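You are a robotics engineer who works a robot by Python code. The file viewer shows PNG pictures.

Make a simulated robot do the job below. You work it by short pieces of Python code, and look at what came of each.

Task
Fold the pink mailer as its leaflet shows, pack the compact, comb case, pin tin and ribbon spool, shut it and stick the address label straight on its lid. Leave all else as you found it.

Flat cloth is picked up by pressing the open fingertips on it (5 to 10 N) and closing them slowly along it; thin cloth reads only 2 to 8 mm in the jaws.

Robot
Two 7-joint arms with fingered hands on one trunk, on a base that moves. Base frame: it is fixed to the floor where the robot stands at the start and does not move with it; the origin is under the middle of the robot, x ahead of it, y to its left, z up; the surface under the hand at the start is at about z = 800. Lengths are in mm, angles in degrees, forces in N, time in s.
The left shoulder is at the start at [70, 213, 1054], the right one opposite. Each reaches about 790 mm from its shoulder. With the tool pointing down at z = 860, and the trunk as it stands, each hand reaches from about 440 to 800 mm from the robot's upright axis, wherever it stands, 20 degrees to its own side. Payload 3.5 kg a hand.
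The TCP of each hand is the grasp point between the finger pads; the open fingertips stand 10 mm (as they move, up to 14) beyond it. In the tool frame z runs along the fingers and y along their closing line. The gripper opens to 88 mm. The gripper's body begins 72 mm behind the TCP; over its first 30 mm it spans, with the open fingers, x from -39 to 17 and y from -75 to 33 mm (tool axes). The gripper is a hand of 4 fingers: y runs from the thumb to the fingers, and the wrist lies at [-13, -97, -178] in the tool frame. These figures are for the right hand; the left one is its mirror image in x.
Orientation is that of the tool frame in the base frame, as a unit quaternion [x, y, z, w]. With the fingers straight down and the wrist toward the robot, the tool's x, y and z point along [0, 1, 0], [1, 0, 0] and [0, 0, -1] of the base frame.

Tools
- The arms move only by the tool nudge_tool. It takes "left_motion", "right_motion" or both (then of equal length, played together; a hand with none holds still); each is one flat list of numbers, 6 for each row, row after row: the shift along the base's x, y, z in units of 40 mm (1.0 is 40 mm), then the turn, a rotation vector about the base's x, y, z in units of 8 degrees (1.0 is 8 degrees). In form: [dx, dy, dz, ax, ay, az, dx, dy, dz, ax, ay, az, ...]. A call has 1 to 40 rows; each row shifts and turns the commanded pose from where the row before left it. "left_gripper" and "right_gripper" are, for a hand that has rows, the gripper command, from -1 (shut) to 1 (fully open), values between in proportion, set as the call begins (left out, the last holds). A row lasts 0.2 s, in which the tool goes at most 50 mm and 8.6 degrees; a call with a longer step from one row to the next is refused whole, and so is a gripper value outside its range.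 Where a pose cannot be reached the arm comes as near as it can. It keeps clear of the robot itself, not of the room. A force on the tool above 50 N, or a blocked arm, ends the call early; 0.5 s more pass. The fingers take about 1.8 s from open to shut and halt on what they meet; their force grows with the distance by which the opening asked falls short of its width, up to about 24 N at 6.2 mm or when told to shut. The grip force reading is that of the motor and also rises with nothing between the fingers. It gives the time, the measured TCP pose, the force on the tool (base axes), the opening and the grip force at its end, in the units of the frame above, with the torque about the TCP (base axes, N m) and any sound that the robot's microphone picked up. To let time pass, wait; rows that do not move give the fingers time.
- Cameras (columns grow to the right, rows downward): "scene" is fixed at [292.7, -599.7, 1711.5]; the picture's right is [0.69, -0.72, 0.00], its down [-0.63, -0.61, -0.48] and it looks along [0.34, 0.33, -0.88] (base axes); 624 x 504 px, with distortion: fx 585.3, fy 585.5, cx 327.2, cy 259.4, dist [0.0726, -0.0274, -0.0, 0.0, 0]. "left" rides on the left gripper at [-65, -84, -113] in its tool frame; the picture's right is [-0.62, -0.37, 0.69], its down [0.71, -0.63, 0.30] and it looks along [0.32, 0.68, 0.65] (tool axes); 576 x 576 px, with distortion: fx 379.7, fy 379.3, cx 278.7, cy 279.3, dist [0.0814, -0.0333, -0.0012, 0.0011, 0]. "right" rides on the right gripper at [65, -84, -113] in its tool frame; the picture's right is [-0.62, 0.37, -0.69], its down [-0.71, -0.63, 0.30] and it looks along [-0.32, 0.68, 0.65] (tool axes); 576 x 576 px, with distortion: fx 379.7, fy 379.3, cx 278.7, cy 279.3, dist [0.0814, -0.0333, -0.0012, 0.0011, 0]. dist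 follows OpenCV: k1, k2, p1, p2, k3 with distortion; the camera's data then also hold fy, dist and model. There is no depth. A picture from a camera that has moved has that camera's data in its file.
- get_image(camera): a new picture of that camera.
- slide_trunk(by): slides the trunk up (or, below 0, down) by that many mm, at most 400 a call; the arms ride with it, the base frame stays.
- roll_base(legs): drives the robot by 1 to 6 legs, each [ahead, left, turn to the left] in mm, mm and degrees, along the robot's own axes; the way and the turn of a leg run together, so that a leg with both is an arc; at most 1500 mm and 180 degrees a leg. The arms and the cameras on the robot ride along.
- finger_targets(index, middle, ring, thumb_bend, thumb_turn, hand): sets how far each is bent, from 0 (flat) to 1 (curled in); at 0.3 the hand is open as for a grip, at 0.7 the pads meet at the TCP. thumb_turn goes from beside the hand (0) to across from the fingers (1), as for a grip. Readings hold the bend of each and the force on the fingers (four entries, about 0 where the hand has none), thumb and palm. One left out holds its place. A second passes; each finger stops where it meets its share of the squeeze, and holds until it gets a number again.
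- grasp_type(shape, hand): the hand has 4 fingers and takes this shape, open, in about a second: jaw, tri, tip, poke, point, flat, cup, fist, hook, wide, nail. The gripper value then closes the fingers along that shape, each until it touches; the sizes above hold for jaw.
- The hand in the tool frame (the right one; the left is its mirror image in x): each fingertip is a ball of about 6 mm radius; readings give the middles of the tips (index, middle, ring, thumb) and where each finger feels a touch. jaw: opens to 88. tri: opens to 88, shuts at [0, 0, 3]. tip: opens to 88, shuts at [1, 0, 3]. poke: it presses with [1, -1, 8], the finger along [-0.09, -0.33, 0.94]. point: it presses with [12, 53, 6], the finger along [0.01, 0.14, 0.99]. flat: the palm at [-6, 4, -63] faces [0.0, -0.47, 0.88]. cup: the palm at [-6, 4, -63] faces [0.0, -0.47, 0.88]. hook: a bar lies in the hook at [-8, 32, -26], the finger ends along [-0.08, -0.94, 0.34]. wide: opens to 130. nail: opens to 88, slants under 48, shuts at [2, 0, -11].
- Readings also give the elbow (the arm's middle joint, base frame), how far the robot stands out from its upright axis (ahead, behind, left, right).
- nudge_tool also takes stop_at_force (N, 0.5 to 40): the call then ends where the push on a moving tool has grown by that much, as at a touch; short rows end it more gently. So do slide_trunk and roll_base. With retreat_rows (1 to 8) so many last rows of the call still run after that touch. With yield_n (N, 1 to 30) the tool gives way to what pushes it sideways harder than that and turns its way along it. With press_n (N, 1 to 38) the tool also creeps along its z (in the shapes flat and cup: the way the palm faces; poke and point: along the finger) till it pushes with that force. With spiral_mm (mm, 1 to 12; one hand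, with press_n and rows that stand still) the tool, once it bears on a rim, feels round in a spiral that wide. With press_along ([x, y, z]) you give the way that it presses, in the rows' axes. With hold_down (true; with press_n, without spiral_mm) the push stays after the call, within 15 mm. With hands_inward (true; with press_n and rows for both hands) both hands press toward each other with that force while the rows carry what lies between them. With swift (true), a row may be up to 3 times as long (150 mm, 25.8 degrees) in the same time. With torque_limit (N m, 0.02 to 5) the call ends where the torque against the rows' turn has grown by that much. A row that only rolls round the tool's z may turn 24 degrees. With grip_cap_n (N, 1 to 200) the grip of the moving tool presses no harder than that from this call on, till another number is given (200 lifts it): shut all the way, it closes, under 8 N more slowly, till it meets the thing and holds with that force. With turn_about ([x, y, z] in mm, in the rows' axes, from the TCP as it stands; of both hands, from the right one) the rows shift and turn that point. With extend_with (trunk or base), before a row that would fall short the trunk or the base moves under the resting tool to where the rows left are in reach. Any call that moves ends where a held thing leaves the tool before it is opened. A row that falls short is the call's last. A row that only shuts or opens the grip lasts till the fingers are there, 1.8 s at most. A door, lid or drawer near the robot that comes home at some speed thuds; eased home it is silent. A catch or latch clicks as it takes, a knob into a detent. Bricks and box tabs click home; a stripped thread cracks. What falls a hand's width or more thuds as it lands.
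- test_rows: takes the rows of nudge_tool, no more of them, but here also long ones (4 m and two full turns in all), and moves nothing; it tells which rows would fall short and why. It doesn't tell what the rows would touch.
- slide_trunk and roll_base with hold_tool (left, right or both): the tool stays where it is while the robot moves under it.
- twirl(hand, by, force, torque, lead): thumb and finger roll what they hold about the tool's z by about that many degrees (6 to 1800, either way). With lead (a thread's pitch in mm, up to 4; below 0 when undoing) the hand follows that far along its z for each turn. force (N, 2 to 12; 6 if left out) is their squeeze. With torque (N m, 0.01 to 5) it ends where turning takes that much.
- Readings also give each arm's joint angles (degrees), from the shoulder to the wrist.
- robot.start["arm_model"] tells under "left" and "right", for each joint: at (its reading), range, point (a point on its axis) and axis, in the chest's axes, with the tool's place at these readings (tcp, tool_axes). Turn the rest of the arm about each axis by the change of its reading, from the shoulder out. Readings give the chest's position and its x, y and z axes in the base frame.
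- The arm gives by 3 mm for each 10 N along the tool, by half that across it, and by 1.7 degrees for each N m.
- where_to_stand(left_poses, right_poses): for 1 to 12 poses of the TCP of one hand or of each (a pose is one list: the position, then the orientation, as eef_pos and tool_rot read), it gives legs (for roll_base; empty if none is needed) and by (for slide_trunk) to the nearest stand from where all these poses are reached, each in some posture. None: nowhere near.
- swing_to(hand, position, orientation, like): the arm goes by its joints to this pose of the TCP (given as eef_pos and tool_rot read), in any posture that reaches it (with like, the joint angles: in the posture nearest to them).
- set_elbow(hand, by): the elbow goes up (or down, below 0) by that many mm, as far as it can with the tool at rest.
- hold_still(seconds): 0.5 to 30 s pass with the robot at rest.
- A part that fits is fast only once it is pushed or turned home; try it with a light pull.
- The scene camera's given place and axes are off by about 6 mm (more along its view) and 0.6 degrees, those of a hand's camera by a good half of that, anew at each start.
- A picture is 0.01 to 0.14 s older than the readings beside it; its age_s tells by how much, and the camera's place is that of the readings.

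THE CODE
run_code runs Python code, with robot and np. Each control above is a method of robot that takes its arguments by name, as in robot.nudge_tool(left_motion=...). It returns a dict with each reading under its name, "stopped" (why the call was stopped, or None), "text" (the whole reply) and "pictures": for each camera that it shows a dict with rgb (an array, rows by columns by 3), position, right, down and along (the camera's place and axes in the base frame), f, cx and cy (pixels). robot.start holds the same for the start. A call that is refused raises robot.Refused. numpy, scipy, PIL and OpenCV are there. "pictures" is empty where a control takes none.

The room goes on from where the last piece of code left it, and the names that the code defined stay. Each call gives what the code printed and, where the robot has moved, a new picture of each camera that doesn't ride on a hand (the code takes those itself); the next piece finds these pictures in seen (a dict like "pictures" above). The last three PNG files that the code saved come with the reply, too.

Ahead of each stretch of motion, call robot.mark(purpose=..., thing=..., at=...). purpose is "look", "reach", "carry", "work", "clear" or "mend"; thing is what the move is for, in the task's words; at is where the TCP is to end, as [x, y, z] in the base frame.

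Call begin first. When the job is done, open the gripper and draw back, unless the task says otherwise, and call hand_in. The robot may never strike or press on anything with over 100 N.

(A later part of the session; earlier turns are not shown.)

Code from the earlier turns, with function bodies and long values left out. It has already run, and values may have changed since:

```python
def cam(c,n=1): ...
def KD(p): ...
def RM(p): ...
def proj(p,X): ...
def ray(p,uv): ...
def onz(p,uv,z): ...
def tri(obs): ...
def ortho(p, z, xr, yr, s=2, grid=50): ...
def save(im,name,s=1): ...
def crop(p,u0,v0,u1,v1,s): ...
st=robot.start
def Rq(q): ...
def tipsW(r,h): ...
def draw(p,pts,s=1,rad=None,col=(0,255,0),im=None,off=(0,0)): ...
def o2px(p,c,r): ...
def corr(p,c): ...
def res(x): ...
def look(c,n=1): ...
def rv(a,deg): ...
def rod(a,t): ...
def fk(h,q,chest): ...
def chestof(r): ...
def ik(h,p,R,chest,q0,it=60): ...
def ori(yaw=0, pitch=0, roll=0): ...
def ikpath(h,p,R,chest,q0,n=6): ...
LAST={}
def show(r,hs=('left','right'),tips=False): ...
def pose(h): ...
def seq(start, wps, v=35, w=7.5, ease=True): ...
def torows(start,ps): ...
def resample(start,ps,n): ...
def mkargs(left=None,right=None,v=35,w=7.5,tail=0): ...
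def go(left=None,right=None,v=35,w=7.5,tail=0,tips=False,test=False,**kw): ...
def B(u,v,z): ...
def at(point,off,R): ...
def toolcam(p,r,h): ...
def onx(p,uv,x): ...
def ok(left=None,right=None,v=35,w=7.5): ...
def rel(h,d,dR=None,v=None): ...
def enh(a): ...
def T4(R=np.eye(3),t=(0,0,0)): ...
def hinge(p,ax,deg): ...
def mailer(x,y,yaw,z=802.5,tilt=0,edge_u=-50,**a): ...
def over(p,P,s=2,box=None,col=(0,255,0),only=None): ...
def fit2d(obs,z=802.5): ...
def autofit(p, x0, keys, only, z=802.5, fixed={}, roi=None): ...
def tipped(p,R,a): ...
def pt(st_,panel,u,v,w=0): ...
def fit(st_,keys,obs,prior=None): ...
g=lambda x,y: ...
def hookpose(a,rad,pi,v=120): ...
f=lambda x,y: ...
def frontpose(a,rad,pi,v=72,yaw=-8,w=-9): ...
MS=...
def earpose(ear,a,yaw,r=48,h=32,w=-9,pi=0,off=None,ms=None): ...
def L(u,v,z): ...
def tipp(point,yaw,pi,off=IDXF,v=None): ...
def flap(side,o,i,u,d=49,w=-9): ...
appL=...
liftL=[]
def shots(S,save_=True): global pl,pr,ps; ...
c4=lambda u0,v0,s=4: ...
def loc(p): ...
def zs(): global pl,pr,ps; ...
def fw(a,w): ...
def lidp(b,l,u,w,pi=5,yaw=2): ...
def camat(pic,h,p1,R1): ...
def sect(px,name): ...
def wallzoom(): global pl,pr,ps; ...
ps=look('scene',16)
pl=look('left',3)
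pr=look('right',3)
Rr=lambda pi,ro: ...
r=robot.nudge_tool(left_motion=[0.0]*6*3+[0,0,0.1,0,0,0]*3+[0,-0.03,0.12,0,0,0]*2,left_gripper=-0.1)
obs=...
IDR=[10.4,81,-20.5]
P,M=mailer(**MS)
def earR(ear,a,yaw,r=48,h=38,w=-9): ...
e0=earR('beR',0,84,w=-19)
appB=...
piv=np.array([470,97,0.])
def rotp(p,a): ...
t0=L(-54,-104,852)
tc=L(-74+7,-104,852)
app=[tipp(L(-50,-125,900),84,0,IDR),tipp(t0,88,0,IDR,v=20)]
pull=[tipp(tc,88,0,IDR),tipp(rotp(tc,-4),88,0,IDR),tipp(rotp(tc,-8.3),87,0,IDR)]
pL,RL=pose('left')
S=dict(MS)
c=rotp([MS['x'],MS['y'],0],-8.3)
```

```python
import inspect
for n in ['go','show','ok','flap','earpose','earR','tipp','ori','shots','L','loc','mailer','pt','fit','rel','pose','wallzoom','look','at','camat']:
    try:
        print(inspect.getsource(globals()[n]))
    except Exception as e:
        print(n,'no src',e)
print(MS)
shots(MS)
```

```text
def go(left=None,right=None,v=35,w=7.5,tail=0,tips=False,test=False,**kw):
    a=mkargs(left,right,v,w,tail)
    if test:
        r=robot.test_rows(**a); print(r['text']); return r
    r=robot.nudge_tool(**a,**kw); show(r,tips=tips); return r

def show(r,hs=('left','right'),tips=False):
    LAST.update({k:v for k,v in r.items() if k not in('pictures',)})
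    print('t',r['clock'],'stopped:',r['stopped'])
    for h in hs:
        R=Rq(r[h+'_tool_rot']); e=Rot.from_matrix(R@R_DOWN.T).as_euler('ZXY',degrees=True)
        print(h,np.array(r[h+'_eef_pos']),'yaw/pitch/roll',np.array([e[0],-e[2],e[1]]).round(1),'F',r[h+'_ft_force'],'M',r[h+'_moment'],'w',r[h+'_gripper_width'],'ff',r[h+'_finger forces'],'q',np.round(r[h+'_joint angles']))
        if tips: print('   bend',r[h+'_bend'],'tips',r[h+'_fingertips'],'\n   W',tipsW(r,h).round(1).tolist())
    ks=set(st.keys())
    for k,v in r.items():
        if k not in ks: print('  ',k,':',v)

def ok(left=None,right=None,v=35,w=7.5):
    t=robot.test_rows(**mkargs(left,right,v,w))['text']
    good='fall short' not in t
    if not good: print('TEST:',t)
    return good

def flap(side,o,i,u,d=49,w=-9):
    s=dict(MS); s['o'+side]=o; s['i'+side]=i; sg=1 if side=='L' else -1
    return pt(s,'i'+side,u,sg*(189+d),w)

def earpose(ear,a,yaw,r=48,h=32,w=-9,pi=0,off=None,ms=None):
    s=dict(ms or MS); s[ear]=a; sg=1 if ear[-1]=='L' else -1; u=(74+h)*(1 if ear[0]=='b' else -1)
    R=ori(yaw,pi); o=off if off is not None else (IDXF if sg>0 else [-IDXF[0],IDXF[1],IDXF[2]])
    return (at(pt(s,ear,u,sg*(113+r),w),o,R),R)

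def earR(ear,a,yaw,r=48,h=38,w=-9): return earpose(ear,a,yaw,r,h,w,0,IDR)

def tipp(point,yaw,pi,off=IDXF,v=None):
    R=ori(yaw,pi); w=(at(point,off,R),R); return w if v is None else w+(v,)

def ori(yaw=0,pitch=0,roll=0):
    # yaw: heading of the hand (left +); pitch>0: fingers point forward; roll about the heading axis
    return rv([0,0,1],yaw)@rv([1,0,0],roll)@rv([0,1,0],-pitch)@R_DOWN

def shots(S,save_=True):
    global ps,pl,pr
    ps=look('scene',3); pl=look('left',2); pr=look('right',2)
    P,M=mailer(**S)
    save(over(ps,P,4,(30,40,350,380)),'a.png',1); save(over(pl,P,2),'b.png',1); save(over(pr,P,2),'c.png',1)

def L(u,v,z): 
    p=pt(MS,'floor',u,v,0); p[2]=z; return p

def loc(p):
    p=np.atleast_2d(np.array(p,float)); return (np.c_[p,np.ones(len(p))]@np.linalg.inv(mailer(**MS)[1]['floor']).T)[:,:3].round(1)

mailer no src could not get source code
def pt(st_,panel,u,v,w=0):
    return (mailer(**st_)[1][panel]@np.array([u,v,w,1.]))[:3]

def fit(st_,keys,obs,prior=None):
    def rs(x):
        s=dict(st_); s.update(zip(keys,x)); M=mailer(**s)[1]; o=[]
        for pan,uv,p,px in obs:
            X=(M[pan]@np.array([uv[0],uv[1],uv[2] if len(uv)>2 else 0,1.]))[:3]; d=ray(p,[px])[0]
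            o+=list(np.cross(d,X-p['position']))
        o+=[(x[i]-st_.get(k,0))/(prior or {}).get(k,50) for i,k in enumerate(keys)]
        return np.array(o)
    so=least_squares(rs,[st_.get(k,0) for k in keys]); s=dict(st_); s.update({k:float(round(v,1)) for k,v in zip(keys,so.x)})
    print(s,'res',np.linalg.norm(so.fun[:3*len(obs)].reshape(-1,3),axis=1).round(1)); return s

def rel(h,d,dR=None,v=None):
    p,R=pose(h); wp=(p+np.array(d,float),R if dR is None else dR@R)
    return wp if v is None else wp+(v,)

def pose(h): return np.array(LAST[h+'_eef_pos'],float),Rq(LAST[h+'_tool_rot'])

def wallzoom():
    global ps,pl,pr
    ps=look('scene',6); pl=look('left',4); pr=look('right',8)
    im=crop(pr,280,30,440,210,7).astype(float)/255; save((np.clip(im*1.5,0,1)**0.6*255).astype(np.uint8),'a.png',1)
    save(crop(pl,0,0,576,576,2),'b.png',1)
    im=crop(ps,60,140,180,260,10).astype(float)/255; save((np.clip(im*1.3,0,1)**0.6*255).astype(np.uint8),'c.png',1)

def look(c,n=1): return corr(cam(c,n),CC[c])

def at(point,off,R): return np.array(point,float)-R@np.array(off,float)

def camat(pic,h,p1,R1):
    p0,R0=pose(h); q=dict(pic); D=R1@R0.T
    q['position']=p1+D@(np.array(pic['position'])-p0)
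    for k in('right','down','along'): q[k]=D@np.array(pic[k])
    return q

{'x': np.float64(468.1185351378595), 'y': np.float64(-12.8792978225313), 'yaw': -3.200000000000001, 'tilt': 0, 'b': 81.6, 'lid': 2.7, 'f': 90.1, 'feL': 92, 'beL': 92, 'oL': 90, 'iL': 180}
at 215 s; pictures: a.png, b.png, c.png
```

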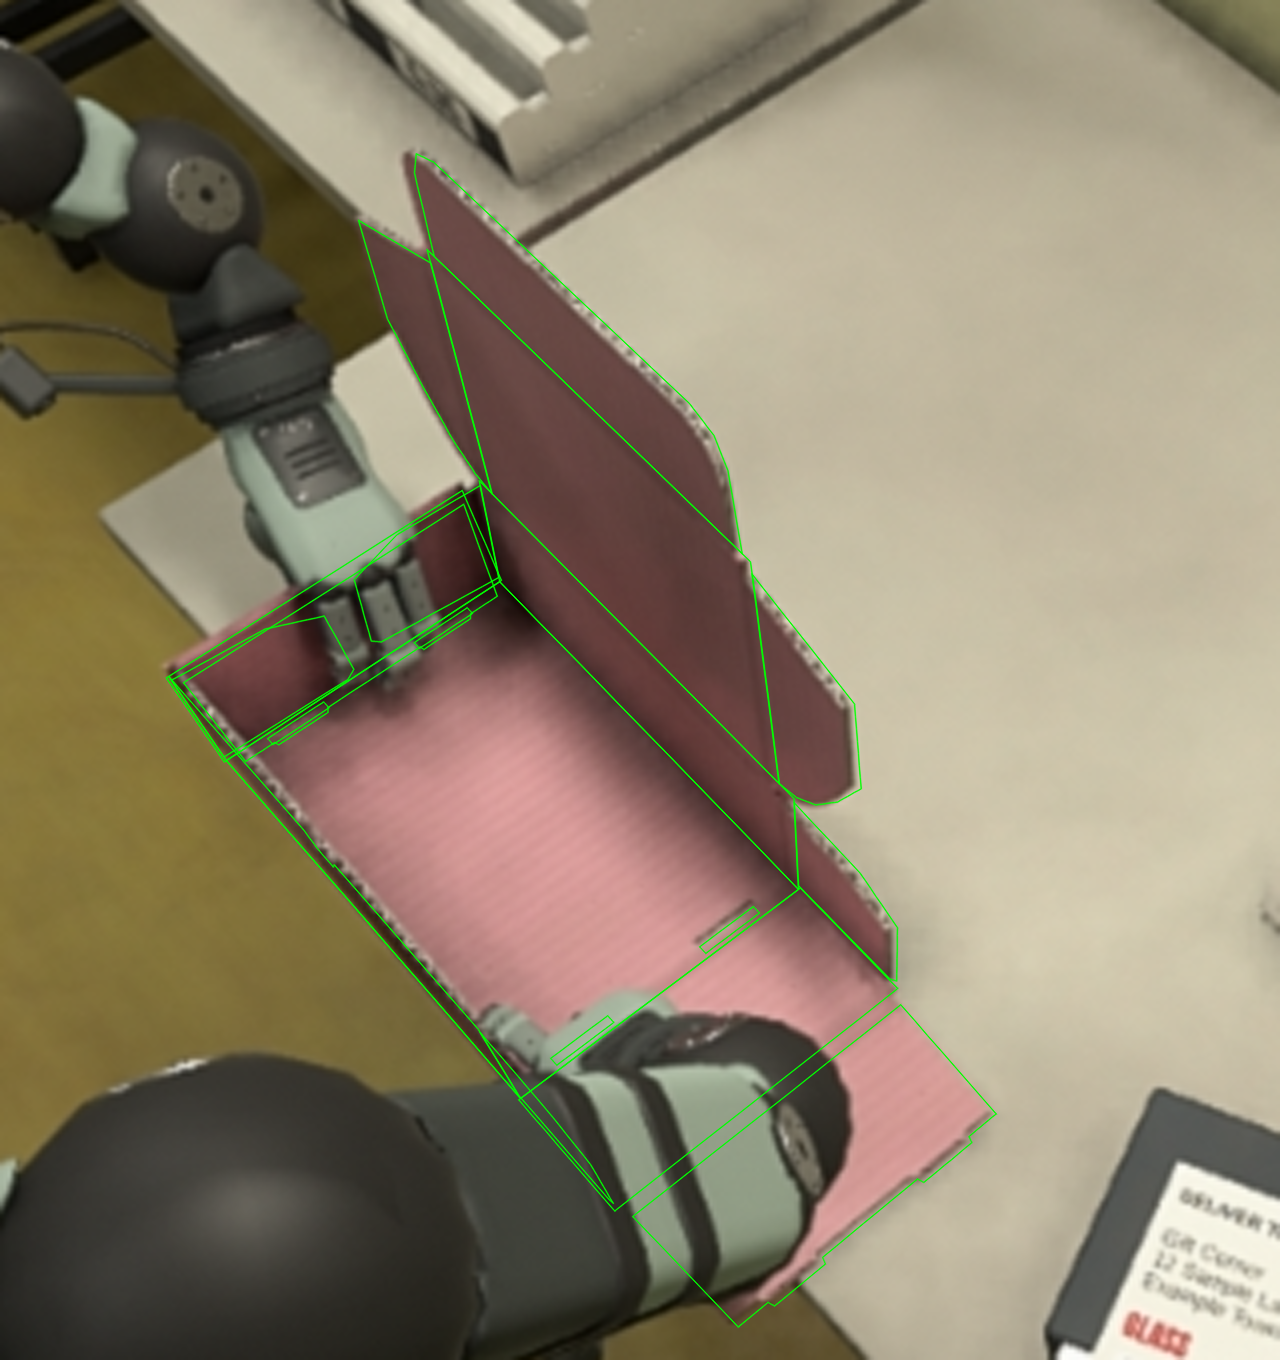

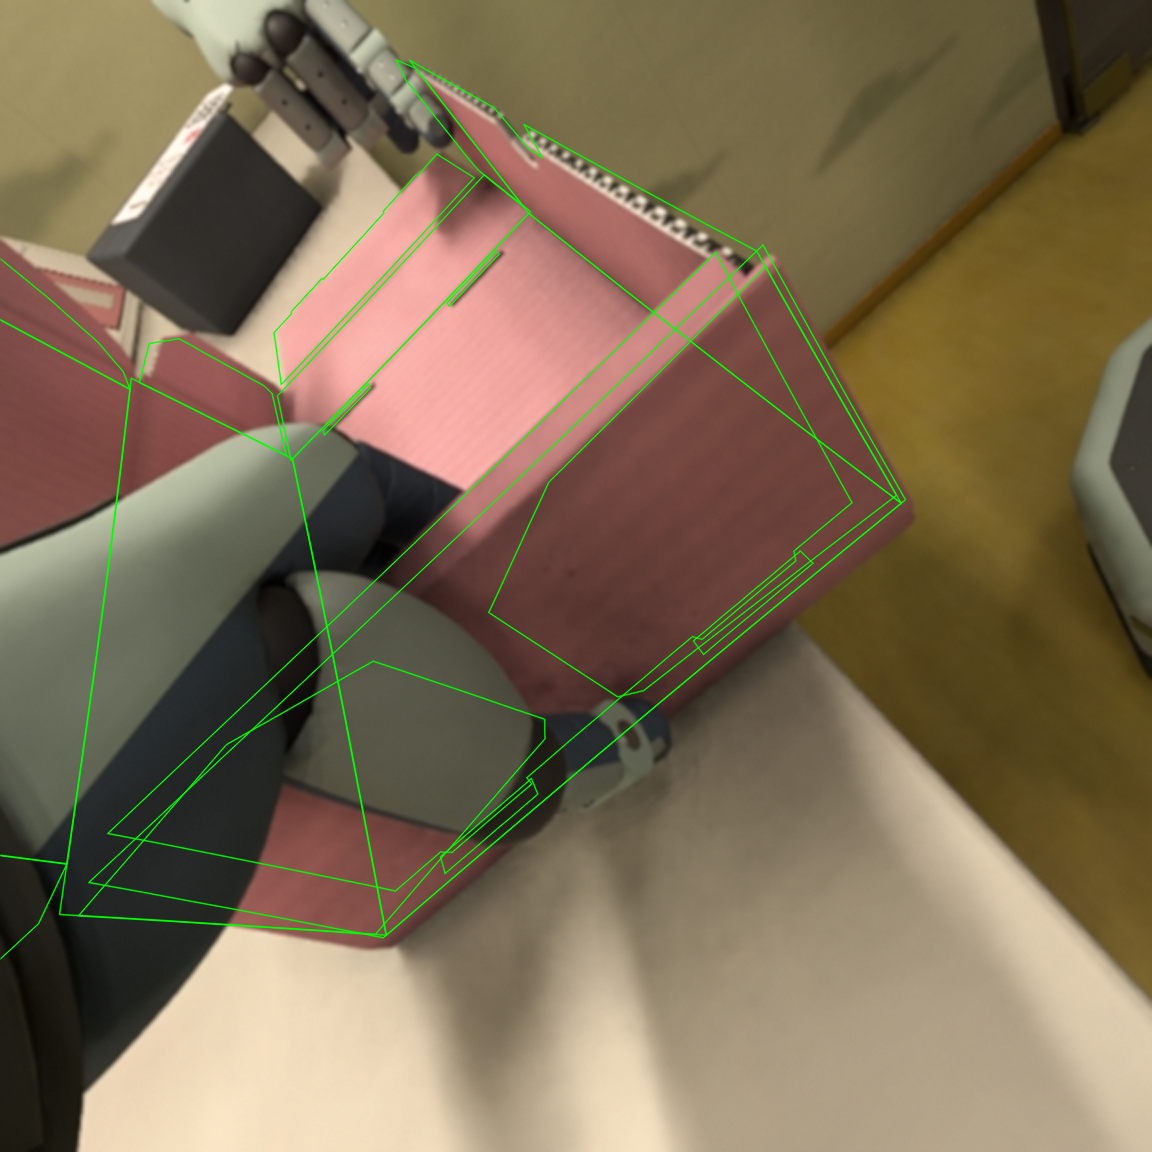

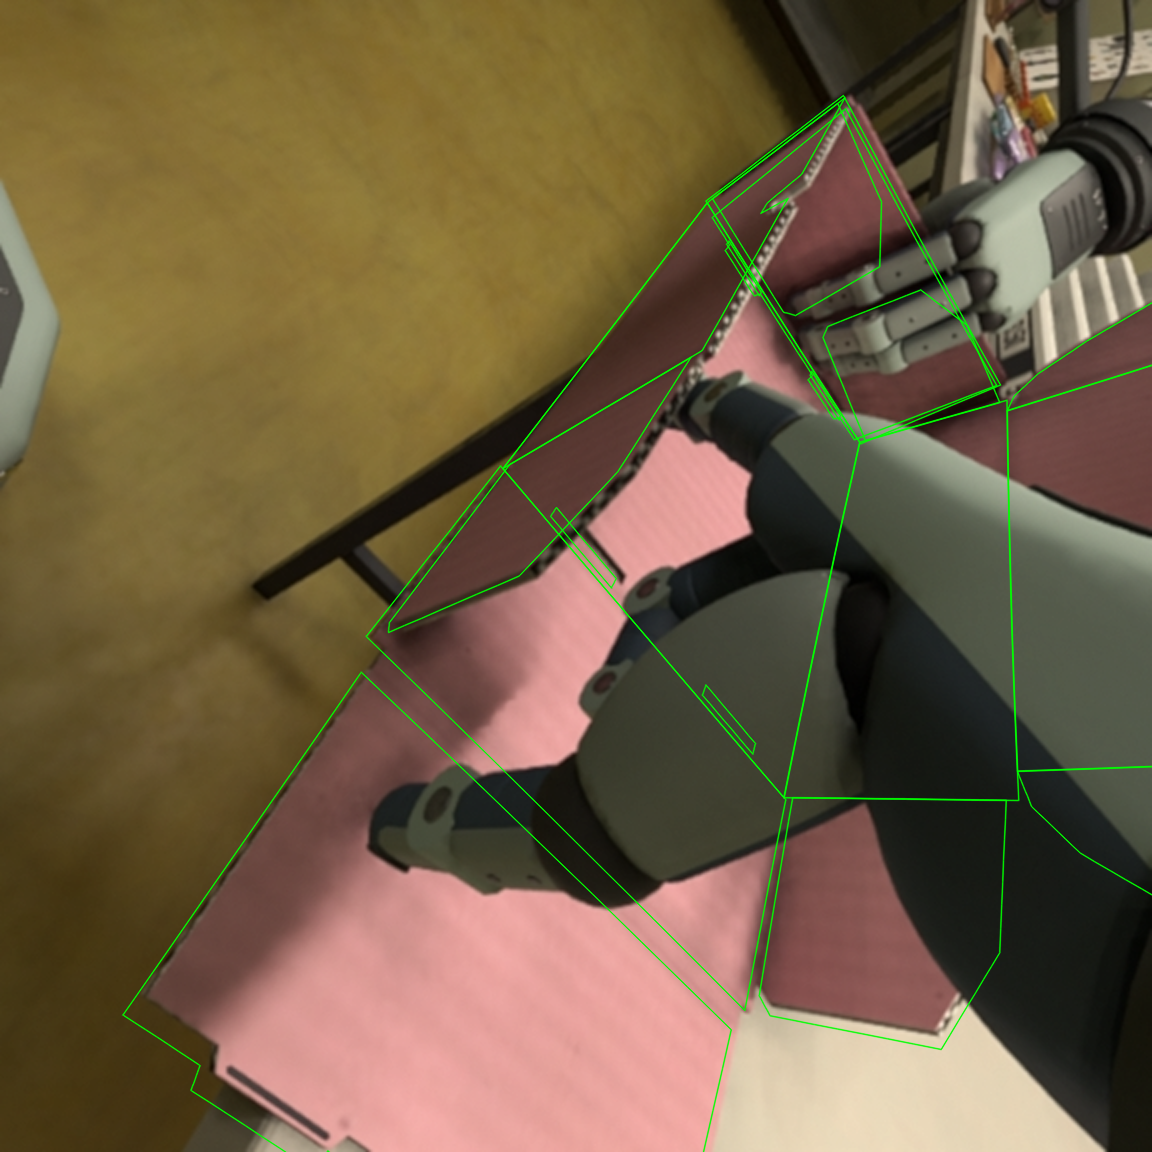

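```python
P,M=mailer(x=0,y=0,z=0,yaw=0)
for k,v in P.items(): print(k,np.round(np.array(v)[:,:2]).tolist())
show(LAST,tips=True)
print(appL if 'appL' in globals() else None)
print(liftL if 'liftL' in globals() else None)
```

```text
floor [[-74.0, -114.0], [-74.0, 114.0], [74.0, 114.0], [74.0, -114.0]]
front [[-74.0, -114.0], [-74.0, 114.0], [-142.0, 114.0], [-142.0, 12.0], [-131.0, 5.0], [-131.0, -5.0], [-142.0, -12.0], [-142.0, -114.0]]
back [[74.0, -114.0], [74.0, 114.0], [142.0, 114.0], [142.0, -114.0]]
lid [[142.0, -104.0], [142.0, 104.0], [285.0, 104.0], [285.0, -104.0]]
tuck [[285.0, -99.0], [285.0, 99.0], [328.0, 97.0], [341.0, 91.0], [346.0, 78.0], [346.0, -78.0], [341.0, -91.0], [328.0, -97.0]]
feL [[-77.0, 114.0], [-78.0, 178.0], [-82.0, 182.0], [-124.0, 182.0], [-136.0, 158.0], [-139.0, 114.0]]
beL [[77.0, 114.0], [78.0, 178.0], [82.0, 182.0], [124.0, 182.0], [136.0, 158.0], [139.0, 114.0]]
dL [[142.0, 104.0], [145.0, 116.0], [155.0, 130.0], [175.0, 146.0], [203.0, 163.0], [258.0, 163.0], [278.0, 104.0]]
oL [[-75.0, 114.0], [-75.0, 182.0], [75.0, 182.0], [75.0, 114.0]]
iL [[-71.0, 189.0], [-68.0, 256.0], [-53.0, 256.0], [-52.0, 259.0], [-26.0, 259.0], [-25.0, 256.0], [25.0, 256.0], [26.0, 259.0], [52.0, 259.0], [53.0, 256.0], [68.0, 256.0], [71.0, 189.0]]
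slotL1 [[24.0, 107.0], [24.0, 112.0], [54.0, 112.0], [54.0, 107.0]]
slotL-1 [[-24.0, 107.0], [-24.0, 112.0], [-54.0, 112.0], [-54.0, 107.0]]
feR [[-77.0, -114.0], [-78.0, -178.0], [-82.0, -182.0], [-124.0, -182.0], [-136.0, -158.0], [-139.0, -114.0]]
beR [[77.0, -114.0], [78.0, -178.0], [82.0, -182.0], [124.0, -182.0], [136.0, -158.0], [139.0, -114.0]]
dR [[142.0, -104.0], [145.0, -116.0], [155.0, -130.0], [175.0, -146.0], [203.0, -163.0], [258.0, -163.0], [278.0, -104.0]]
oR [[-75.0, -114.0], [-75.0, -182.0], [75.0, -182.0], [75.0, -114.0]]
iR [[-71.0, -189.0], [-68.0, -256.0], [-53.0, -256.0], [-52.0, -259.0], [-26.0, -259.0], [-25.0, -256.0], [25.0, -256.0], [26.0, -259.0], [52.0, -259.0], [53.0, -256.0], [68.0, -256.0], [71.0, -189.0]]
slotR1 [[24.0, -107.0], [24.0, -112.0], [54.0, -112.0], [54.0, -107.0]]
slotR-1 [[-24.0, -107.0], [-24.0, -112.0], [-54.0, -112.0], [-54.0, -107.0]]
t 214.9 stopped: None
left [469.3 102.9 818.7] yaw/pitch/roll [-95.5   3.9 -10.6] F [-0.2, 0.7, 0.0] M [0.01, -0.01, -0.01] w 16.3 ff [0.7, 0.0, 0.3, 0.0, 0.9, 0.1] q [ 100.   22.   35.   72.    1.  -50. -100.]
   bend [0.68, 0.61, 0.67, 0.64, 1.0] tips [[-5.1, 10.2, 2.0], [9.7, 15.8, 3.2], [23.2, 8.7, 0.4], [0.2, -11.7, 2.2]] 
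   W [[463.1, 93.1, 818.4], [476.9, 86.1, 814.8], [491.2, 92.0, 814.6], [470.1, 114.4, 815.7]]
right [ 403.4 -196.1  831.4] yaw/pitch/roll [87.1 -0.5 -0.1] F [0.4, 0.5, -0.7] M [-0.02, -0.01, -0.01] w 100.0 ff [0.0, 0.1, 0.0, 0.0, 0.0, 0.1] q [ 121.   30.    6.  105.  -16.  -25. -103.]
   bend [0.0, 0.92, 0.92, 0.6, 0.97] tips [[10.4, 81.1, -21.0], [-8.9, -10.6, -35.8], [-19.4, -12.7, -39.9], [3.0, -31.9, 2.5]] 
   W [[397.0, -114.4, 851.7], [411.7, -206.8, 867.3], [422.1, -209.4, 871.4], [398.8, -227.8, 829.1]]
   left hand out of reach, approached as far as the arm can : row 6 (row 6: the arm would meet the robot's body; short by 5.0 mm and 1.0 degrees)
   left joints allow a turn about the tool's z of : [70.0, -180.0]
   right joints allow a turn about the tool's z of : [310.0, -110.0]
   right_touch : [[6.7, 31.8, -23.0], None, None, None]
   stopped in row 6 (right hand) : the force on the tool changed by as much as was asked; the commanded pose now lies on the row's line, as far along as the tool got
   left_touch : [[-5.3, 4.1, 2.5], None, None, [0.2, -5.2, 2.4]]
   stopped in row 9 (left hand) : the force on the tool changed by as much as was asked; the commanded pose now lies on the row's line, as far along as the tool got
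   left_mean force : [-3.73, 5.59, 28.18]
   right_mean force : [0.01, -0.09, 0.13]
   right_still pressing with : 20
   stops so far : 1, the hardest at 51 N
   stopped in row 16 (left hand) : the force on the tool passed its limit at 51 N (the readings are from after the stop); the commanded pose is now the measured one
   stopped in row 5 (left hand) : the force on the tool changed by as much as was asked; the commanded pose now lies on the row's line, as far along as the tool got
   stopped in row 6 (left hand) : the force on the tool changed by as much as was asked; the commanded pose now lies on the row's line, as far along as the tool got
[(array([512.94, 197.63, 828.7 ]), array([[ 0.99,  0.14,  0.  ],
       [ 0.14, -0.99,  0.  ],
       [ 0.  ,  0.  , -1.  ]])), (array([461.15, 286.64, 819.77]), array([[ 0.97,  0.22,  0.03],
       [ 0.22, -0.96, -0.14],
       [ 0.  ,  0.14, -0.99]])), (array([399.1 , 343.28, 780.54]), array([[ 0.93,  0.35,  0.13],
       [ 0.37, -0.87, -0.32],
       [ 0.  ,  0.34, -0.94]])), (array([393.09, 335.4 , 740.17]), array([[ 0.91,  0.38,  0.15],
       [ 0.41, -0.85, -0.34],
       [ 0.  ,  0.37, -0.93]])), (array([406.16, 302.57, 734.17]), array([[ 0.91,  0.38,  0.15],
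       [ 0.41, -0.85, -0.34],
       [ 0.  ,  0.37, -0.93]]), 18)]
[(array([406.04, 300.57, 745.67]), array([[ 0.91,  0.38,  0.15],
       [ 0.41, -0.85, -0.34],
       [ 0.  ,  0.37, -0.93]])), (array([406.04, 300.43, 769.52]), array([[ 0.91,  0.38,  0.15],
       [ 0.41, -0.85, -0.34],
       [ 0.  ,  0.37, -0.93]])), (array([408.69, 296.65, 794.03]), array([[ 0.93,  0.35,  0.13],
       [ 0.37, -0.87, -0.33],
       [ 0.  ,  0.36, -0.93]])), (array([413.01, 287.94, 820.04]), array([[ 0.95,  0.31,  0.11],
       [ 0.33, -0.89, -0.31],
       [ 0.  ,  0.33, -0.95]])), (array([417.97, 273.29, 845.78]), array([[ 0.96,  0.26,  0.08],
       [ 0.28, -0.92, -0.26],
       [ 0.  ,  0.28, -0.96]])), (array([424.39, 256.37, 866.13]), array([[ 0.98,  0.2 ,  0.05],
       [ 0.21, -0.95, -0.22],
       [ 0.  ,  0.22, -0.97]])), (array([432.08, 237.78, 881.77]), array([[ 0.99,  0.14,  0.02],
       [ 0.14, -0.98, -0.17],
       [ 0.  ,  0.17, -0.98]])), (array([439.93, 216.78, 893.38]), array([[ 1.  ,  0.07,  0.01],
       [ 0.07, -0.99, -0.12],
       [ 0.  ,  0.12, -0.99]])), (array([447.93, 194.17, 900.67]), array([[ 1.  ,  0.  ,  0.  ],
       [ 0.  , -1.  , -0.07],
       [ 0.  ,  0.07, -1.  ]])), (array([453.68, 171.07, 901.81]), array([[ 1.  , -0.05, -0.  ],
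       [-0.05, -1.  , -0.03],
       [ 0.  ,  0.03, -1.  ]])), (array([454.91, 158.11, 898.16]), array([[ 1.  , -0.05,  0.  ],
       [-0.05, -1.  ,  0.  ],
       [ 0.  ,  0.  , -1.  ]])), (array([454.33, 148.43, 889.56]), array([[ 1.  , -0.05,  0.  ],
       [-0.05, -1.  ,  0.  ],
       [ 0.  ,  0.  , -1.  ]]))]
at 215 s; pictures: none, as the robot has not moved
```

```python
obs=[('iR',(-68,-256,3),pr,g(148,997)),('iR',(-52,-259,3),pr,g(216,1072)),('beR',(82,-182,3),pr,g(768,1000)),('beR',(124,-182,3),pr,g(940,1030)),
('floor',(-24,-109.5,3),pr,g(623,578)),('floor',(24,-109.5,3),ps,f(697,940)),('floor',(54,-109.5,3),ps,f(754,902)),('iR',(68,-256,3),ps,f(990,1108)),
('floor',(24,-109.5,3),pl,g(373,385)),('floor',(-24,-109.5,3),pl,g(452,305)),('floor',(-54,-109.5,3),pl,g(502,253))]
S=fit(MS,['x','y','yaw','b'],obs)
P,M=mailer(**S)
save(over(ps,P,4,(30,40,350,380)),'a.png',1); save(over(pl,P,2),'b.png',1); save(over(pr,P,2),'c.png',1)
print(M['floor'])
```

```text
{'x': 468.3, 'y': -9.8, 'yaw': -3.2, 'tilt': 0, 'b': 79.1, 'lid': 2.7, 'f': 90.1, 'feL': 92, 'beL': 92, 'oL': 90, 'iL': 180} res [0.8 0.8 1.  0.2 1.3 1.3 1.6 0.8 3.  3.5 3.2]
[[  1.     0.06   0.   468.3 ]
 [ -0.06   1.     0.    -9.8 ]
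 [  0.     0.     1.   802.5 ]
 [  0.     0.     0.     1.  ]]
at 215 s; pictures: a.png, b.png, c.png
```

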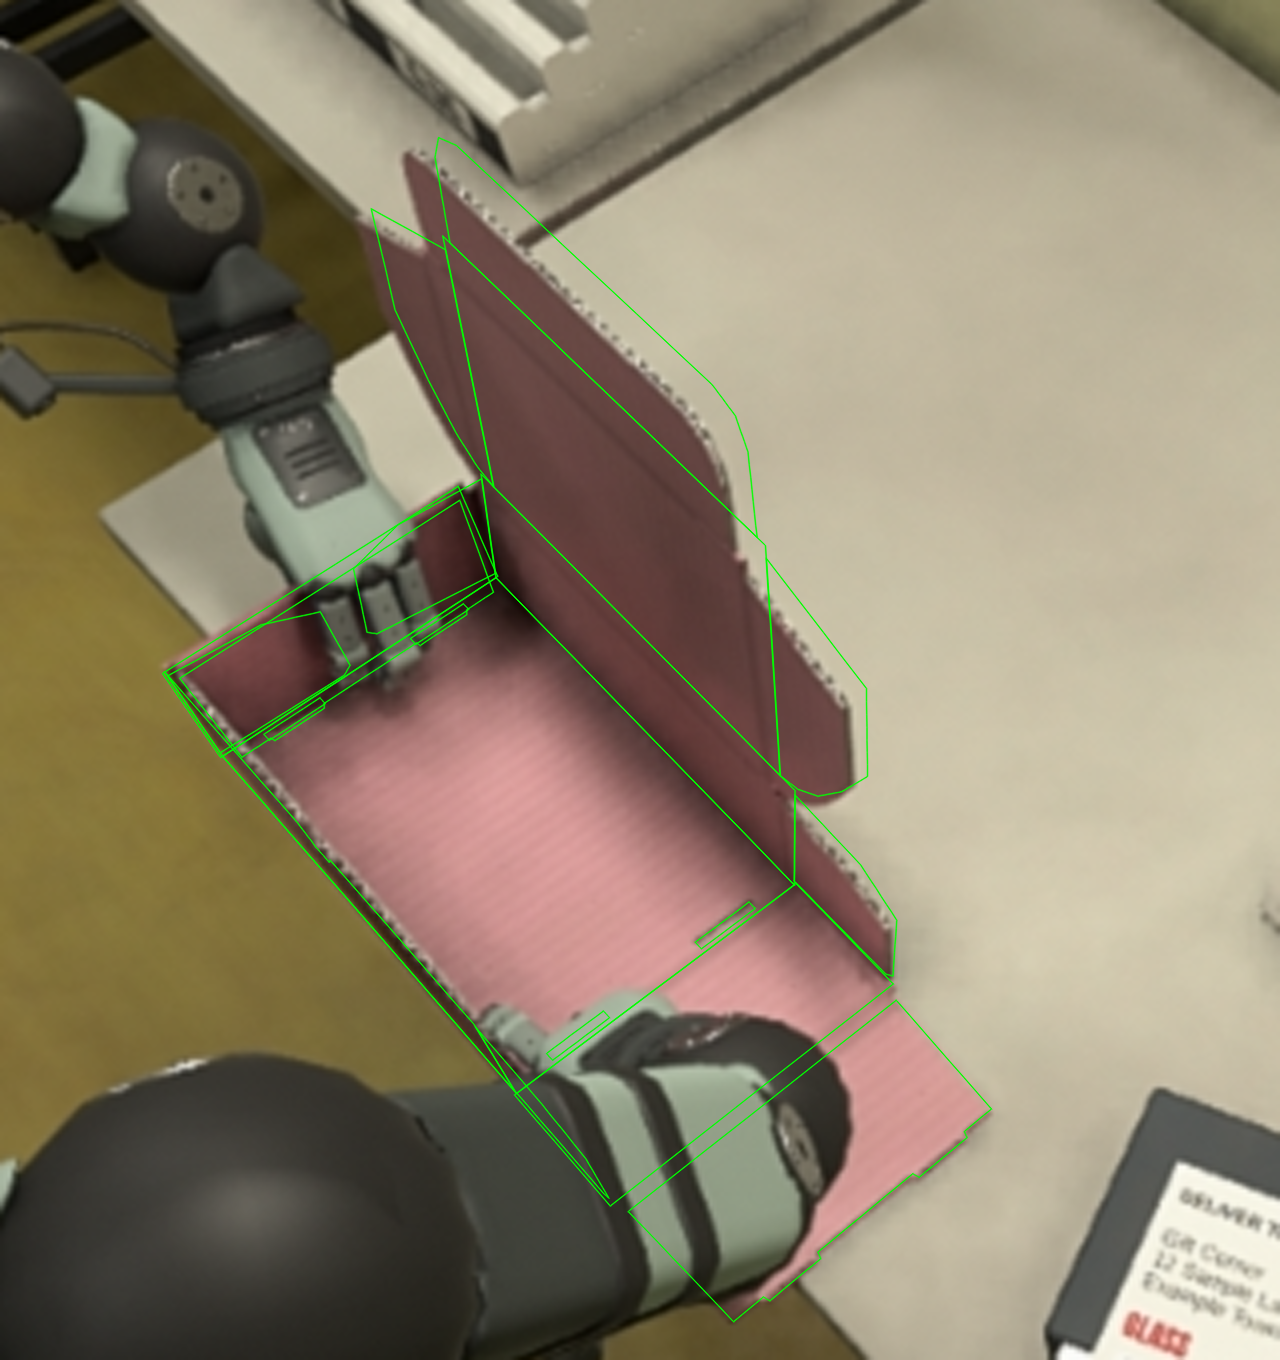

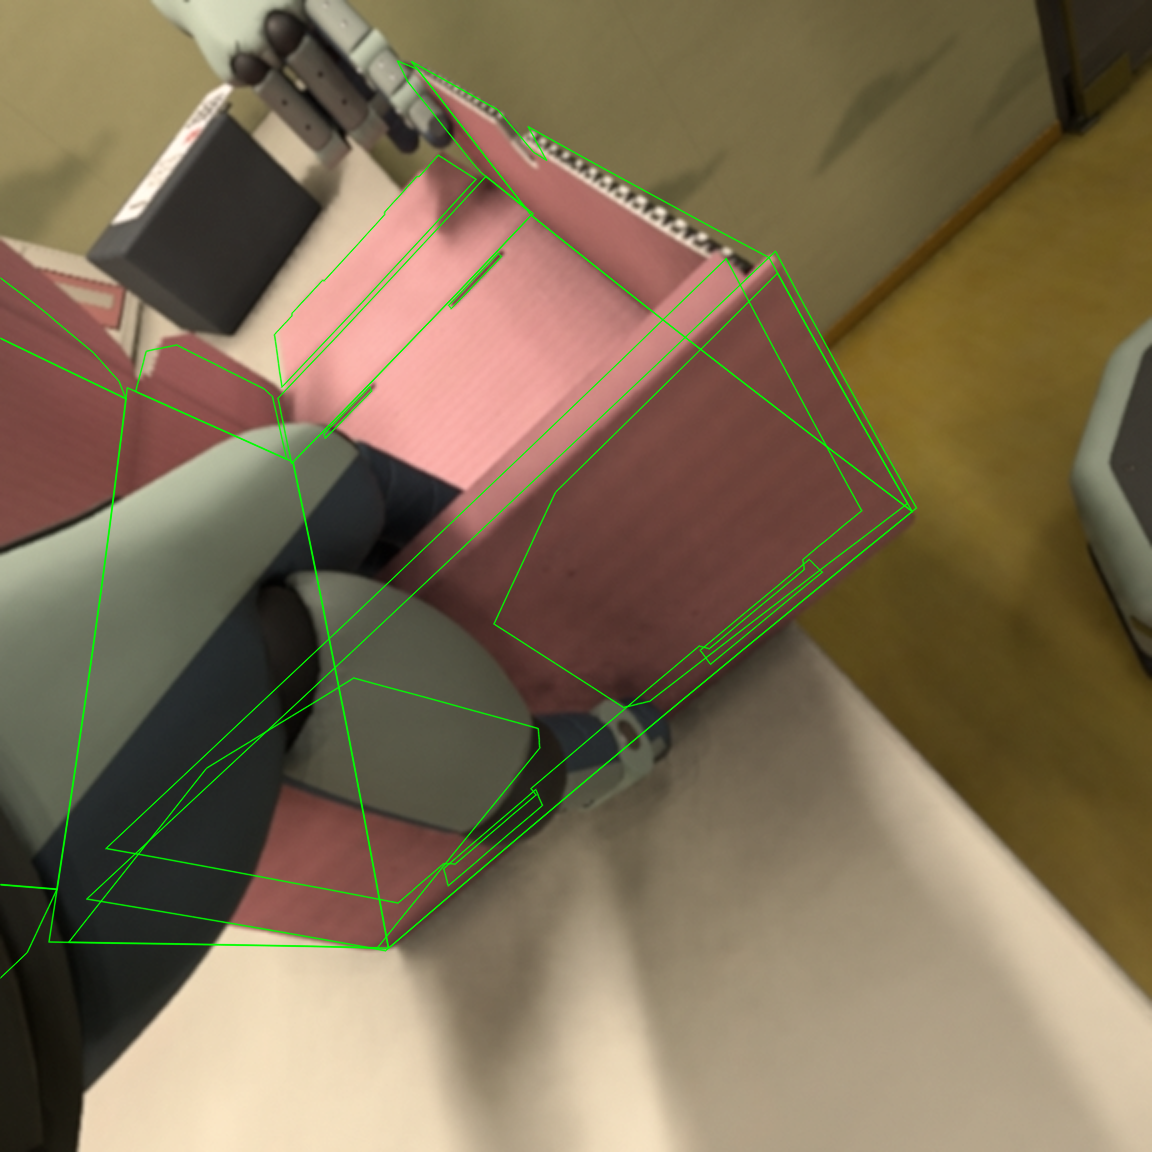

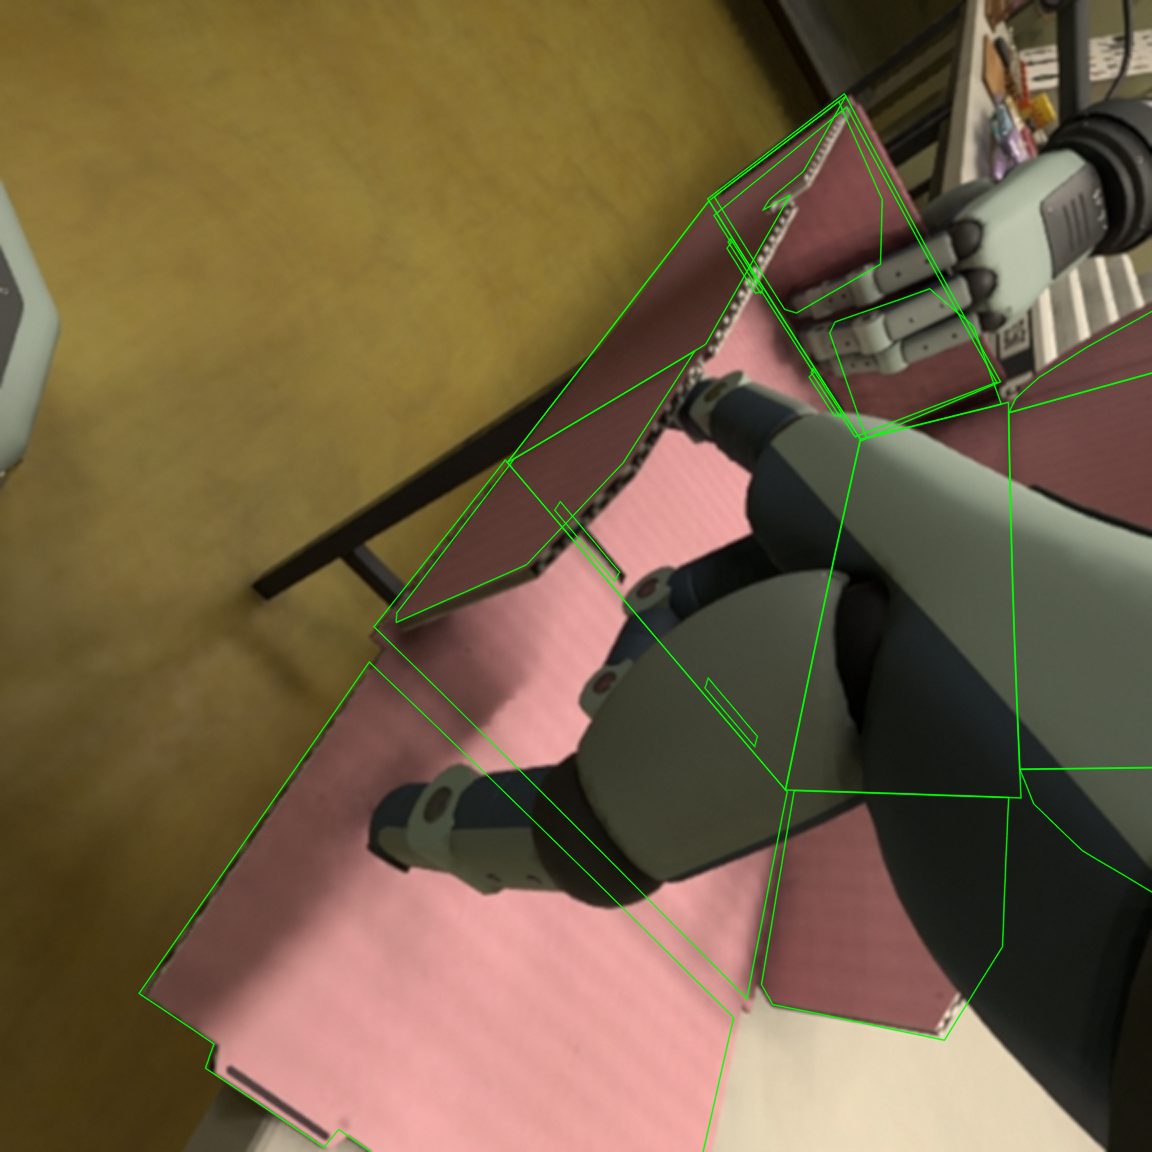

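```python
MS.update(x=469.0,y=-10.6,yaw=-3.1,b=83,f=89,lid=2)
pr=look('right',12)
save(crop(pr,60,480,220,576,8),'a.png',1)
save(crop(pr,260,230,340,310,12),'b.png',1)
save(crop(pr,340,440,500,576,7),'c.png',1)
```

```text
at 215 s; pictures: a.png, b.png, c.png
```

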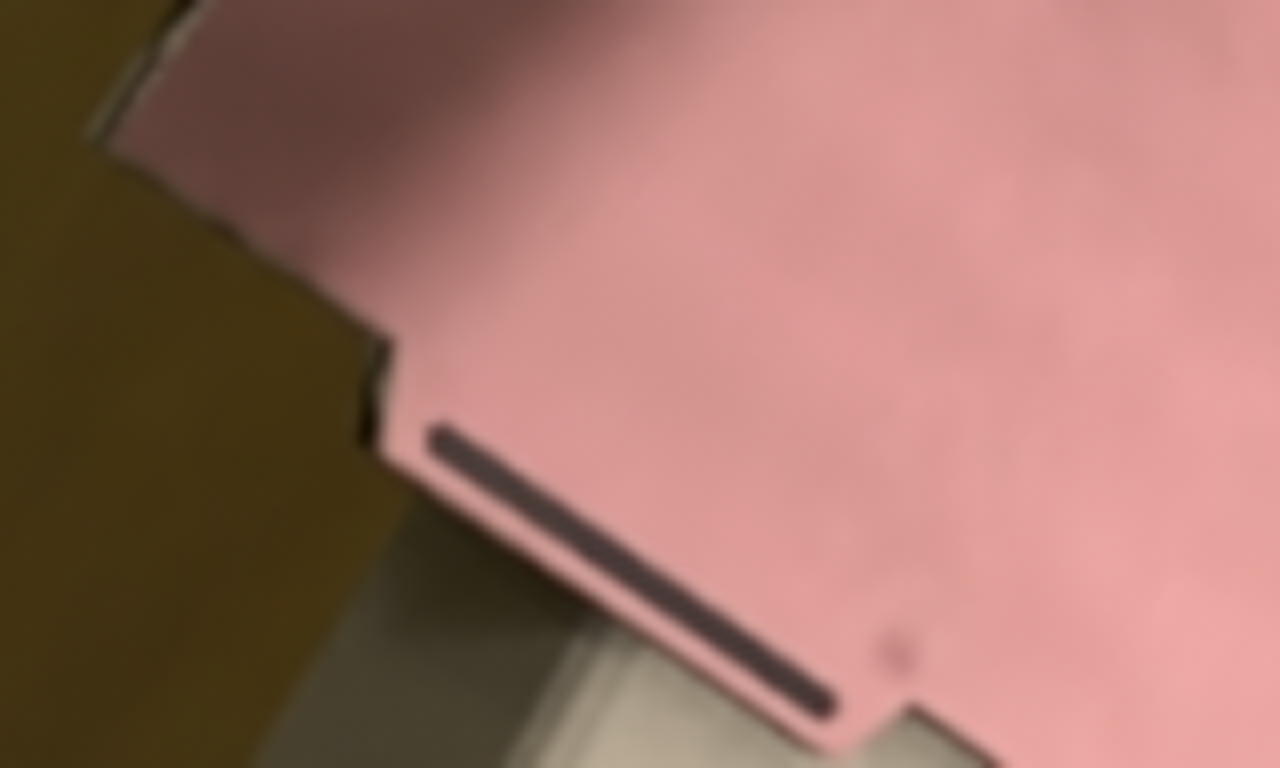

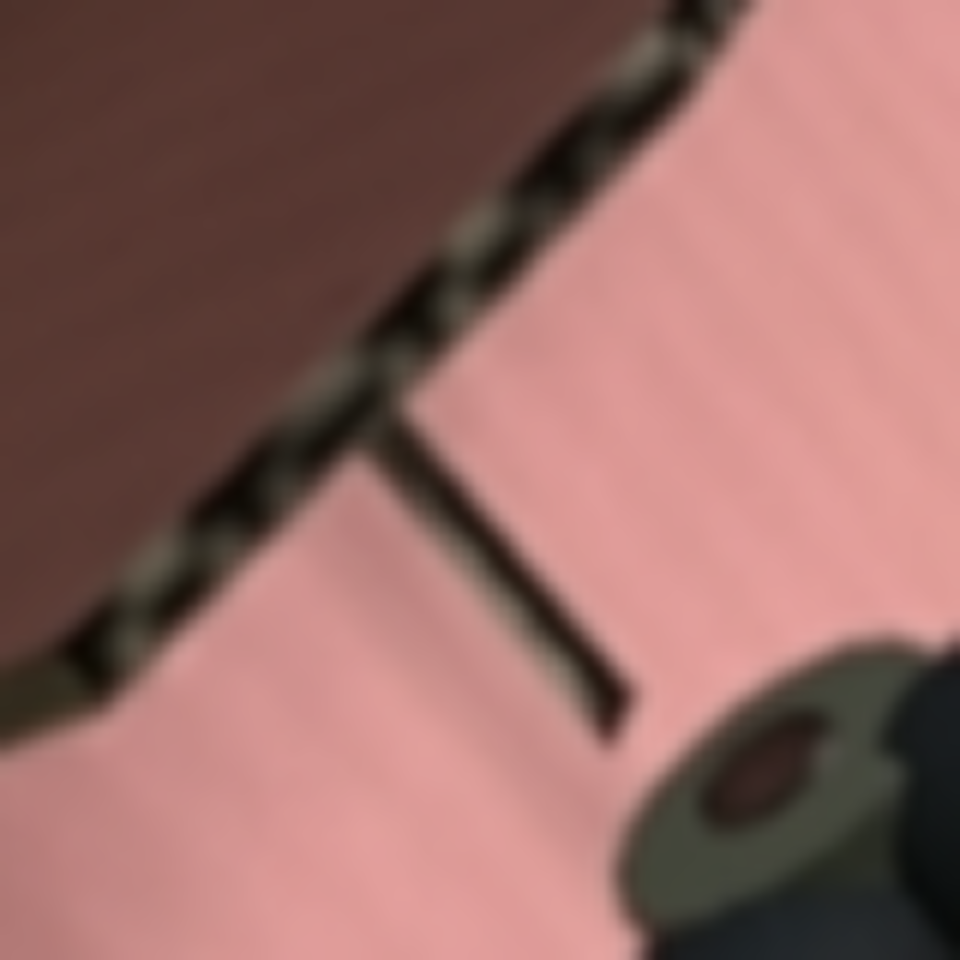

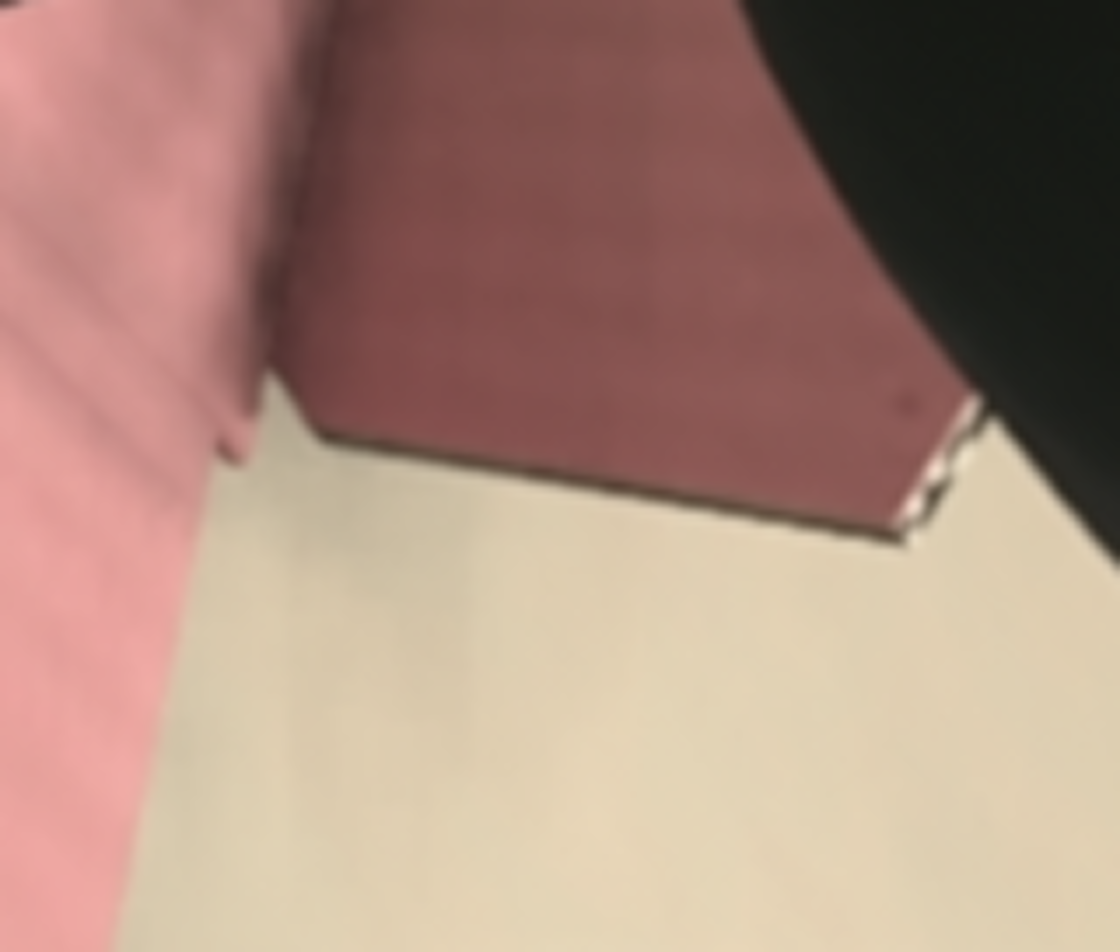

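```python
print(list(st.keys()))
print(LAST['text'][:2500])
ps=look('scene',12)
im=crop(pr,360,110,450,230,10).astype(float)/255; save((np.clip(im*1.4,0,1)**0.7*255).astype(np.uint8),'a.png',1)
im=crop(ps,65,150,165,240,12).astype(float)/255; save((np.clip(im*1.3,0,1)**0.7*255).astype(np.uint8),'b.png',1)
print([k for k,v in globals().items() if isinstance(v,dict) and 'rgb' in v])
```

```text
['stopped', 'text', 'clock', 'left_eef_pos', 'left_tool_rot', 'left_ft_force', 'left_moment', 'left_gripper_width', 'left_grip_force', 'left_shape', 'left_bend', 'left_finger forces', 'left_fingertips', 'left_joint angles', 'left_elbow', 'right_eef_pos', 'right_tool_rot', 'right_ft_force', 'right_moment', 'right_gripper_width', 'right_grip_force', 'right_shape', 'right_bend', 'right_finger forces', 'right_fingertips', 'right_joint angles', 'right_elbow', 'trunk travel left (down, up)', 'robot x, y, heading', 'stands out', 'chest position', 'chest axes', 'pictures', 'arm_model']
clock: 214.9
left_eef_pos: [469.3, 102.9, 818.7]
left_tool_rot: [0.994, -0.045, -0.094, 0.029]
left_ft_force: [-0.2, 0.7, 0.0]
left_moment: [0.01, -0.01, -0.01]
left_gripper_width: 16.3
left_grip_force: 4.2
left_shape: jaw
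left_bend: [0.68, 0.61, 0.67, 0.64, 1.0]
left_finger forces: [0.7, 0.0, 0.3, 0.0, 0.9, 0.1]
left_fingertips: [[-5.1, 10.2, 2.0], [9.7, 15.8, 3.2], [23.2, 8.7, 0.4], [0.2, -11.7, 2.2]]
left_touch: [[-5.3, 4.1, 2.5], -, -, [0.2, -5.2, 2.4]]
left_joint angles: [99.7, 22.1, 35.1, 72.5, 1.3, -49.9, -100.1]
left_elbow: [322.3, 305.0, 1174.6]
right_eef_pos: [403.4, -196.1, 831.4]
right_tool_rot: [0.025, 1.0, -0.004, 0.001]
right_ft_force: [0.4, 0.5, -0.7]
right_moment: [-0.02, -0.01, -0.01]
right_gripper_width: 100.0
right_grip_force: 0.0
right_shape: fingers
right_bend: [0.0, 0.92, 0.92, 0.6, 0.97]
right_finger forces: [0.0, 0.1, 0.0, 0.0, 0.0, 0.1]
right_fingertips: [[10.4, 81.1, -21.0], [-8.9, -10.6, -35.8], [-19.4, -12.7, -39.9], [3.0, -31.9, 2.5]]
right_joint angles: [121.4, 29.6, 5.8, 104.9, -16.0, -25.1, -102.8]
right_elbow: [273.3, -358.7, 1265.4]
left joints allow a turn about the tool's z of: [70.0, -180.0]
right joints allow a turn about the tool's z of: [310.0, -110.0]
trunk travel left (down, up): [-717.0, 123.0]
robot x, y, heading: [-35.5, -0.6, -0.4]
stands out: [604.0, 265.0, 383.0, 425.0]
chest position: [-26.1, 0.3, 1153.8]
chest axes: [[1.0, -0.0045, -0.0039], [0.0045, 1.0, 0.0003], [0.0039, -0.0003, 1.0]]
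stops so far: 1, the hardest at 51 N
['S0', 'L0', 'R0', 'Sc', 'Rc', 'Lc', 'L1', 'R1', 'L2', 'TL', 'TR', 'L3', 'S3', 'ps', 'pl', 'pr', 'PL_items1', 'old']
at 215 s; pictures: a.png, b.png
```

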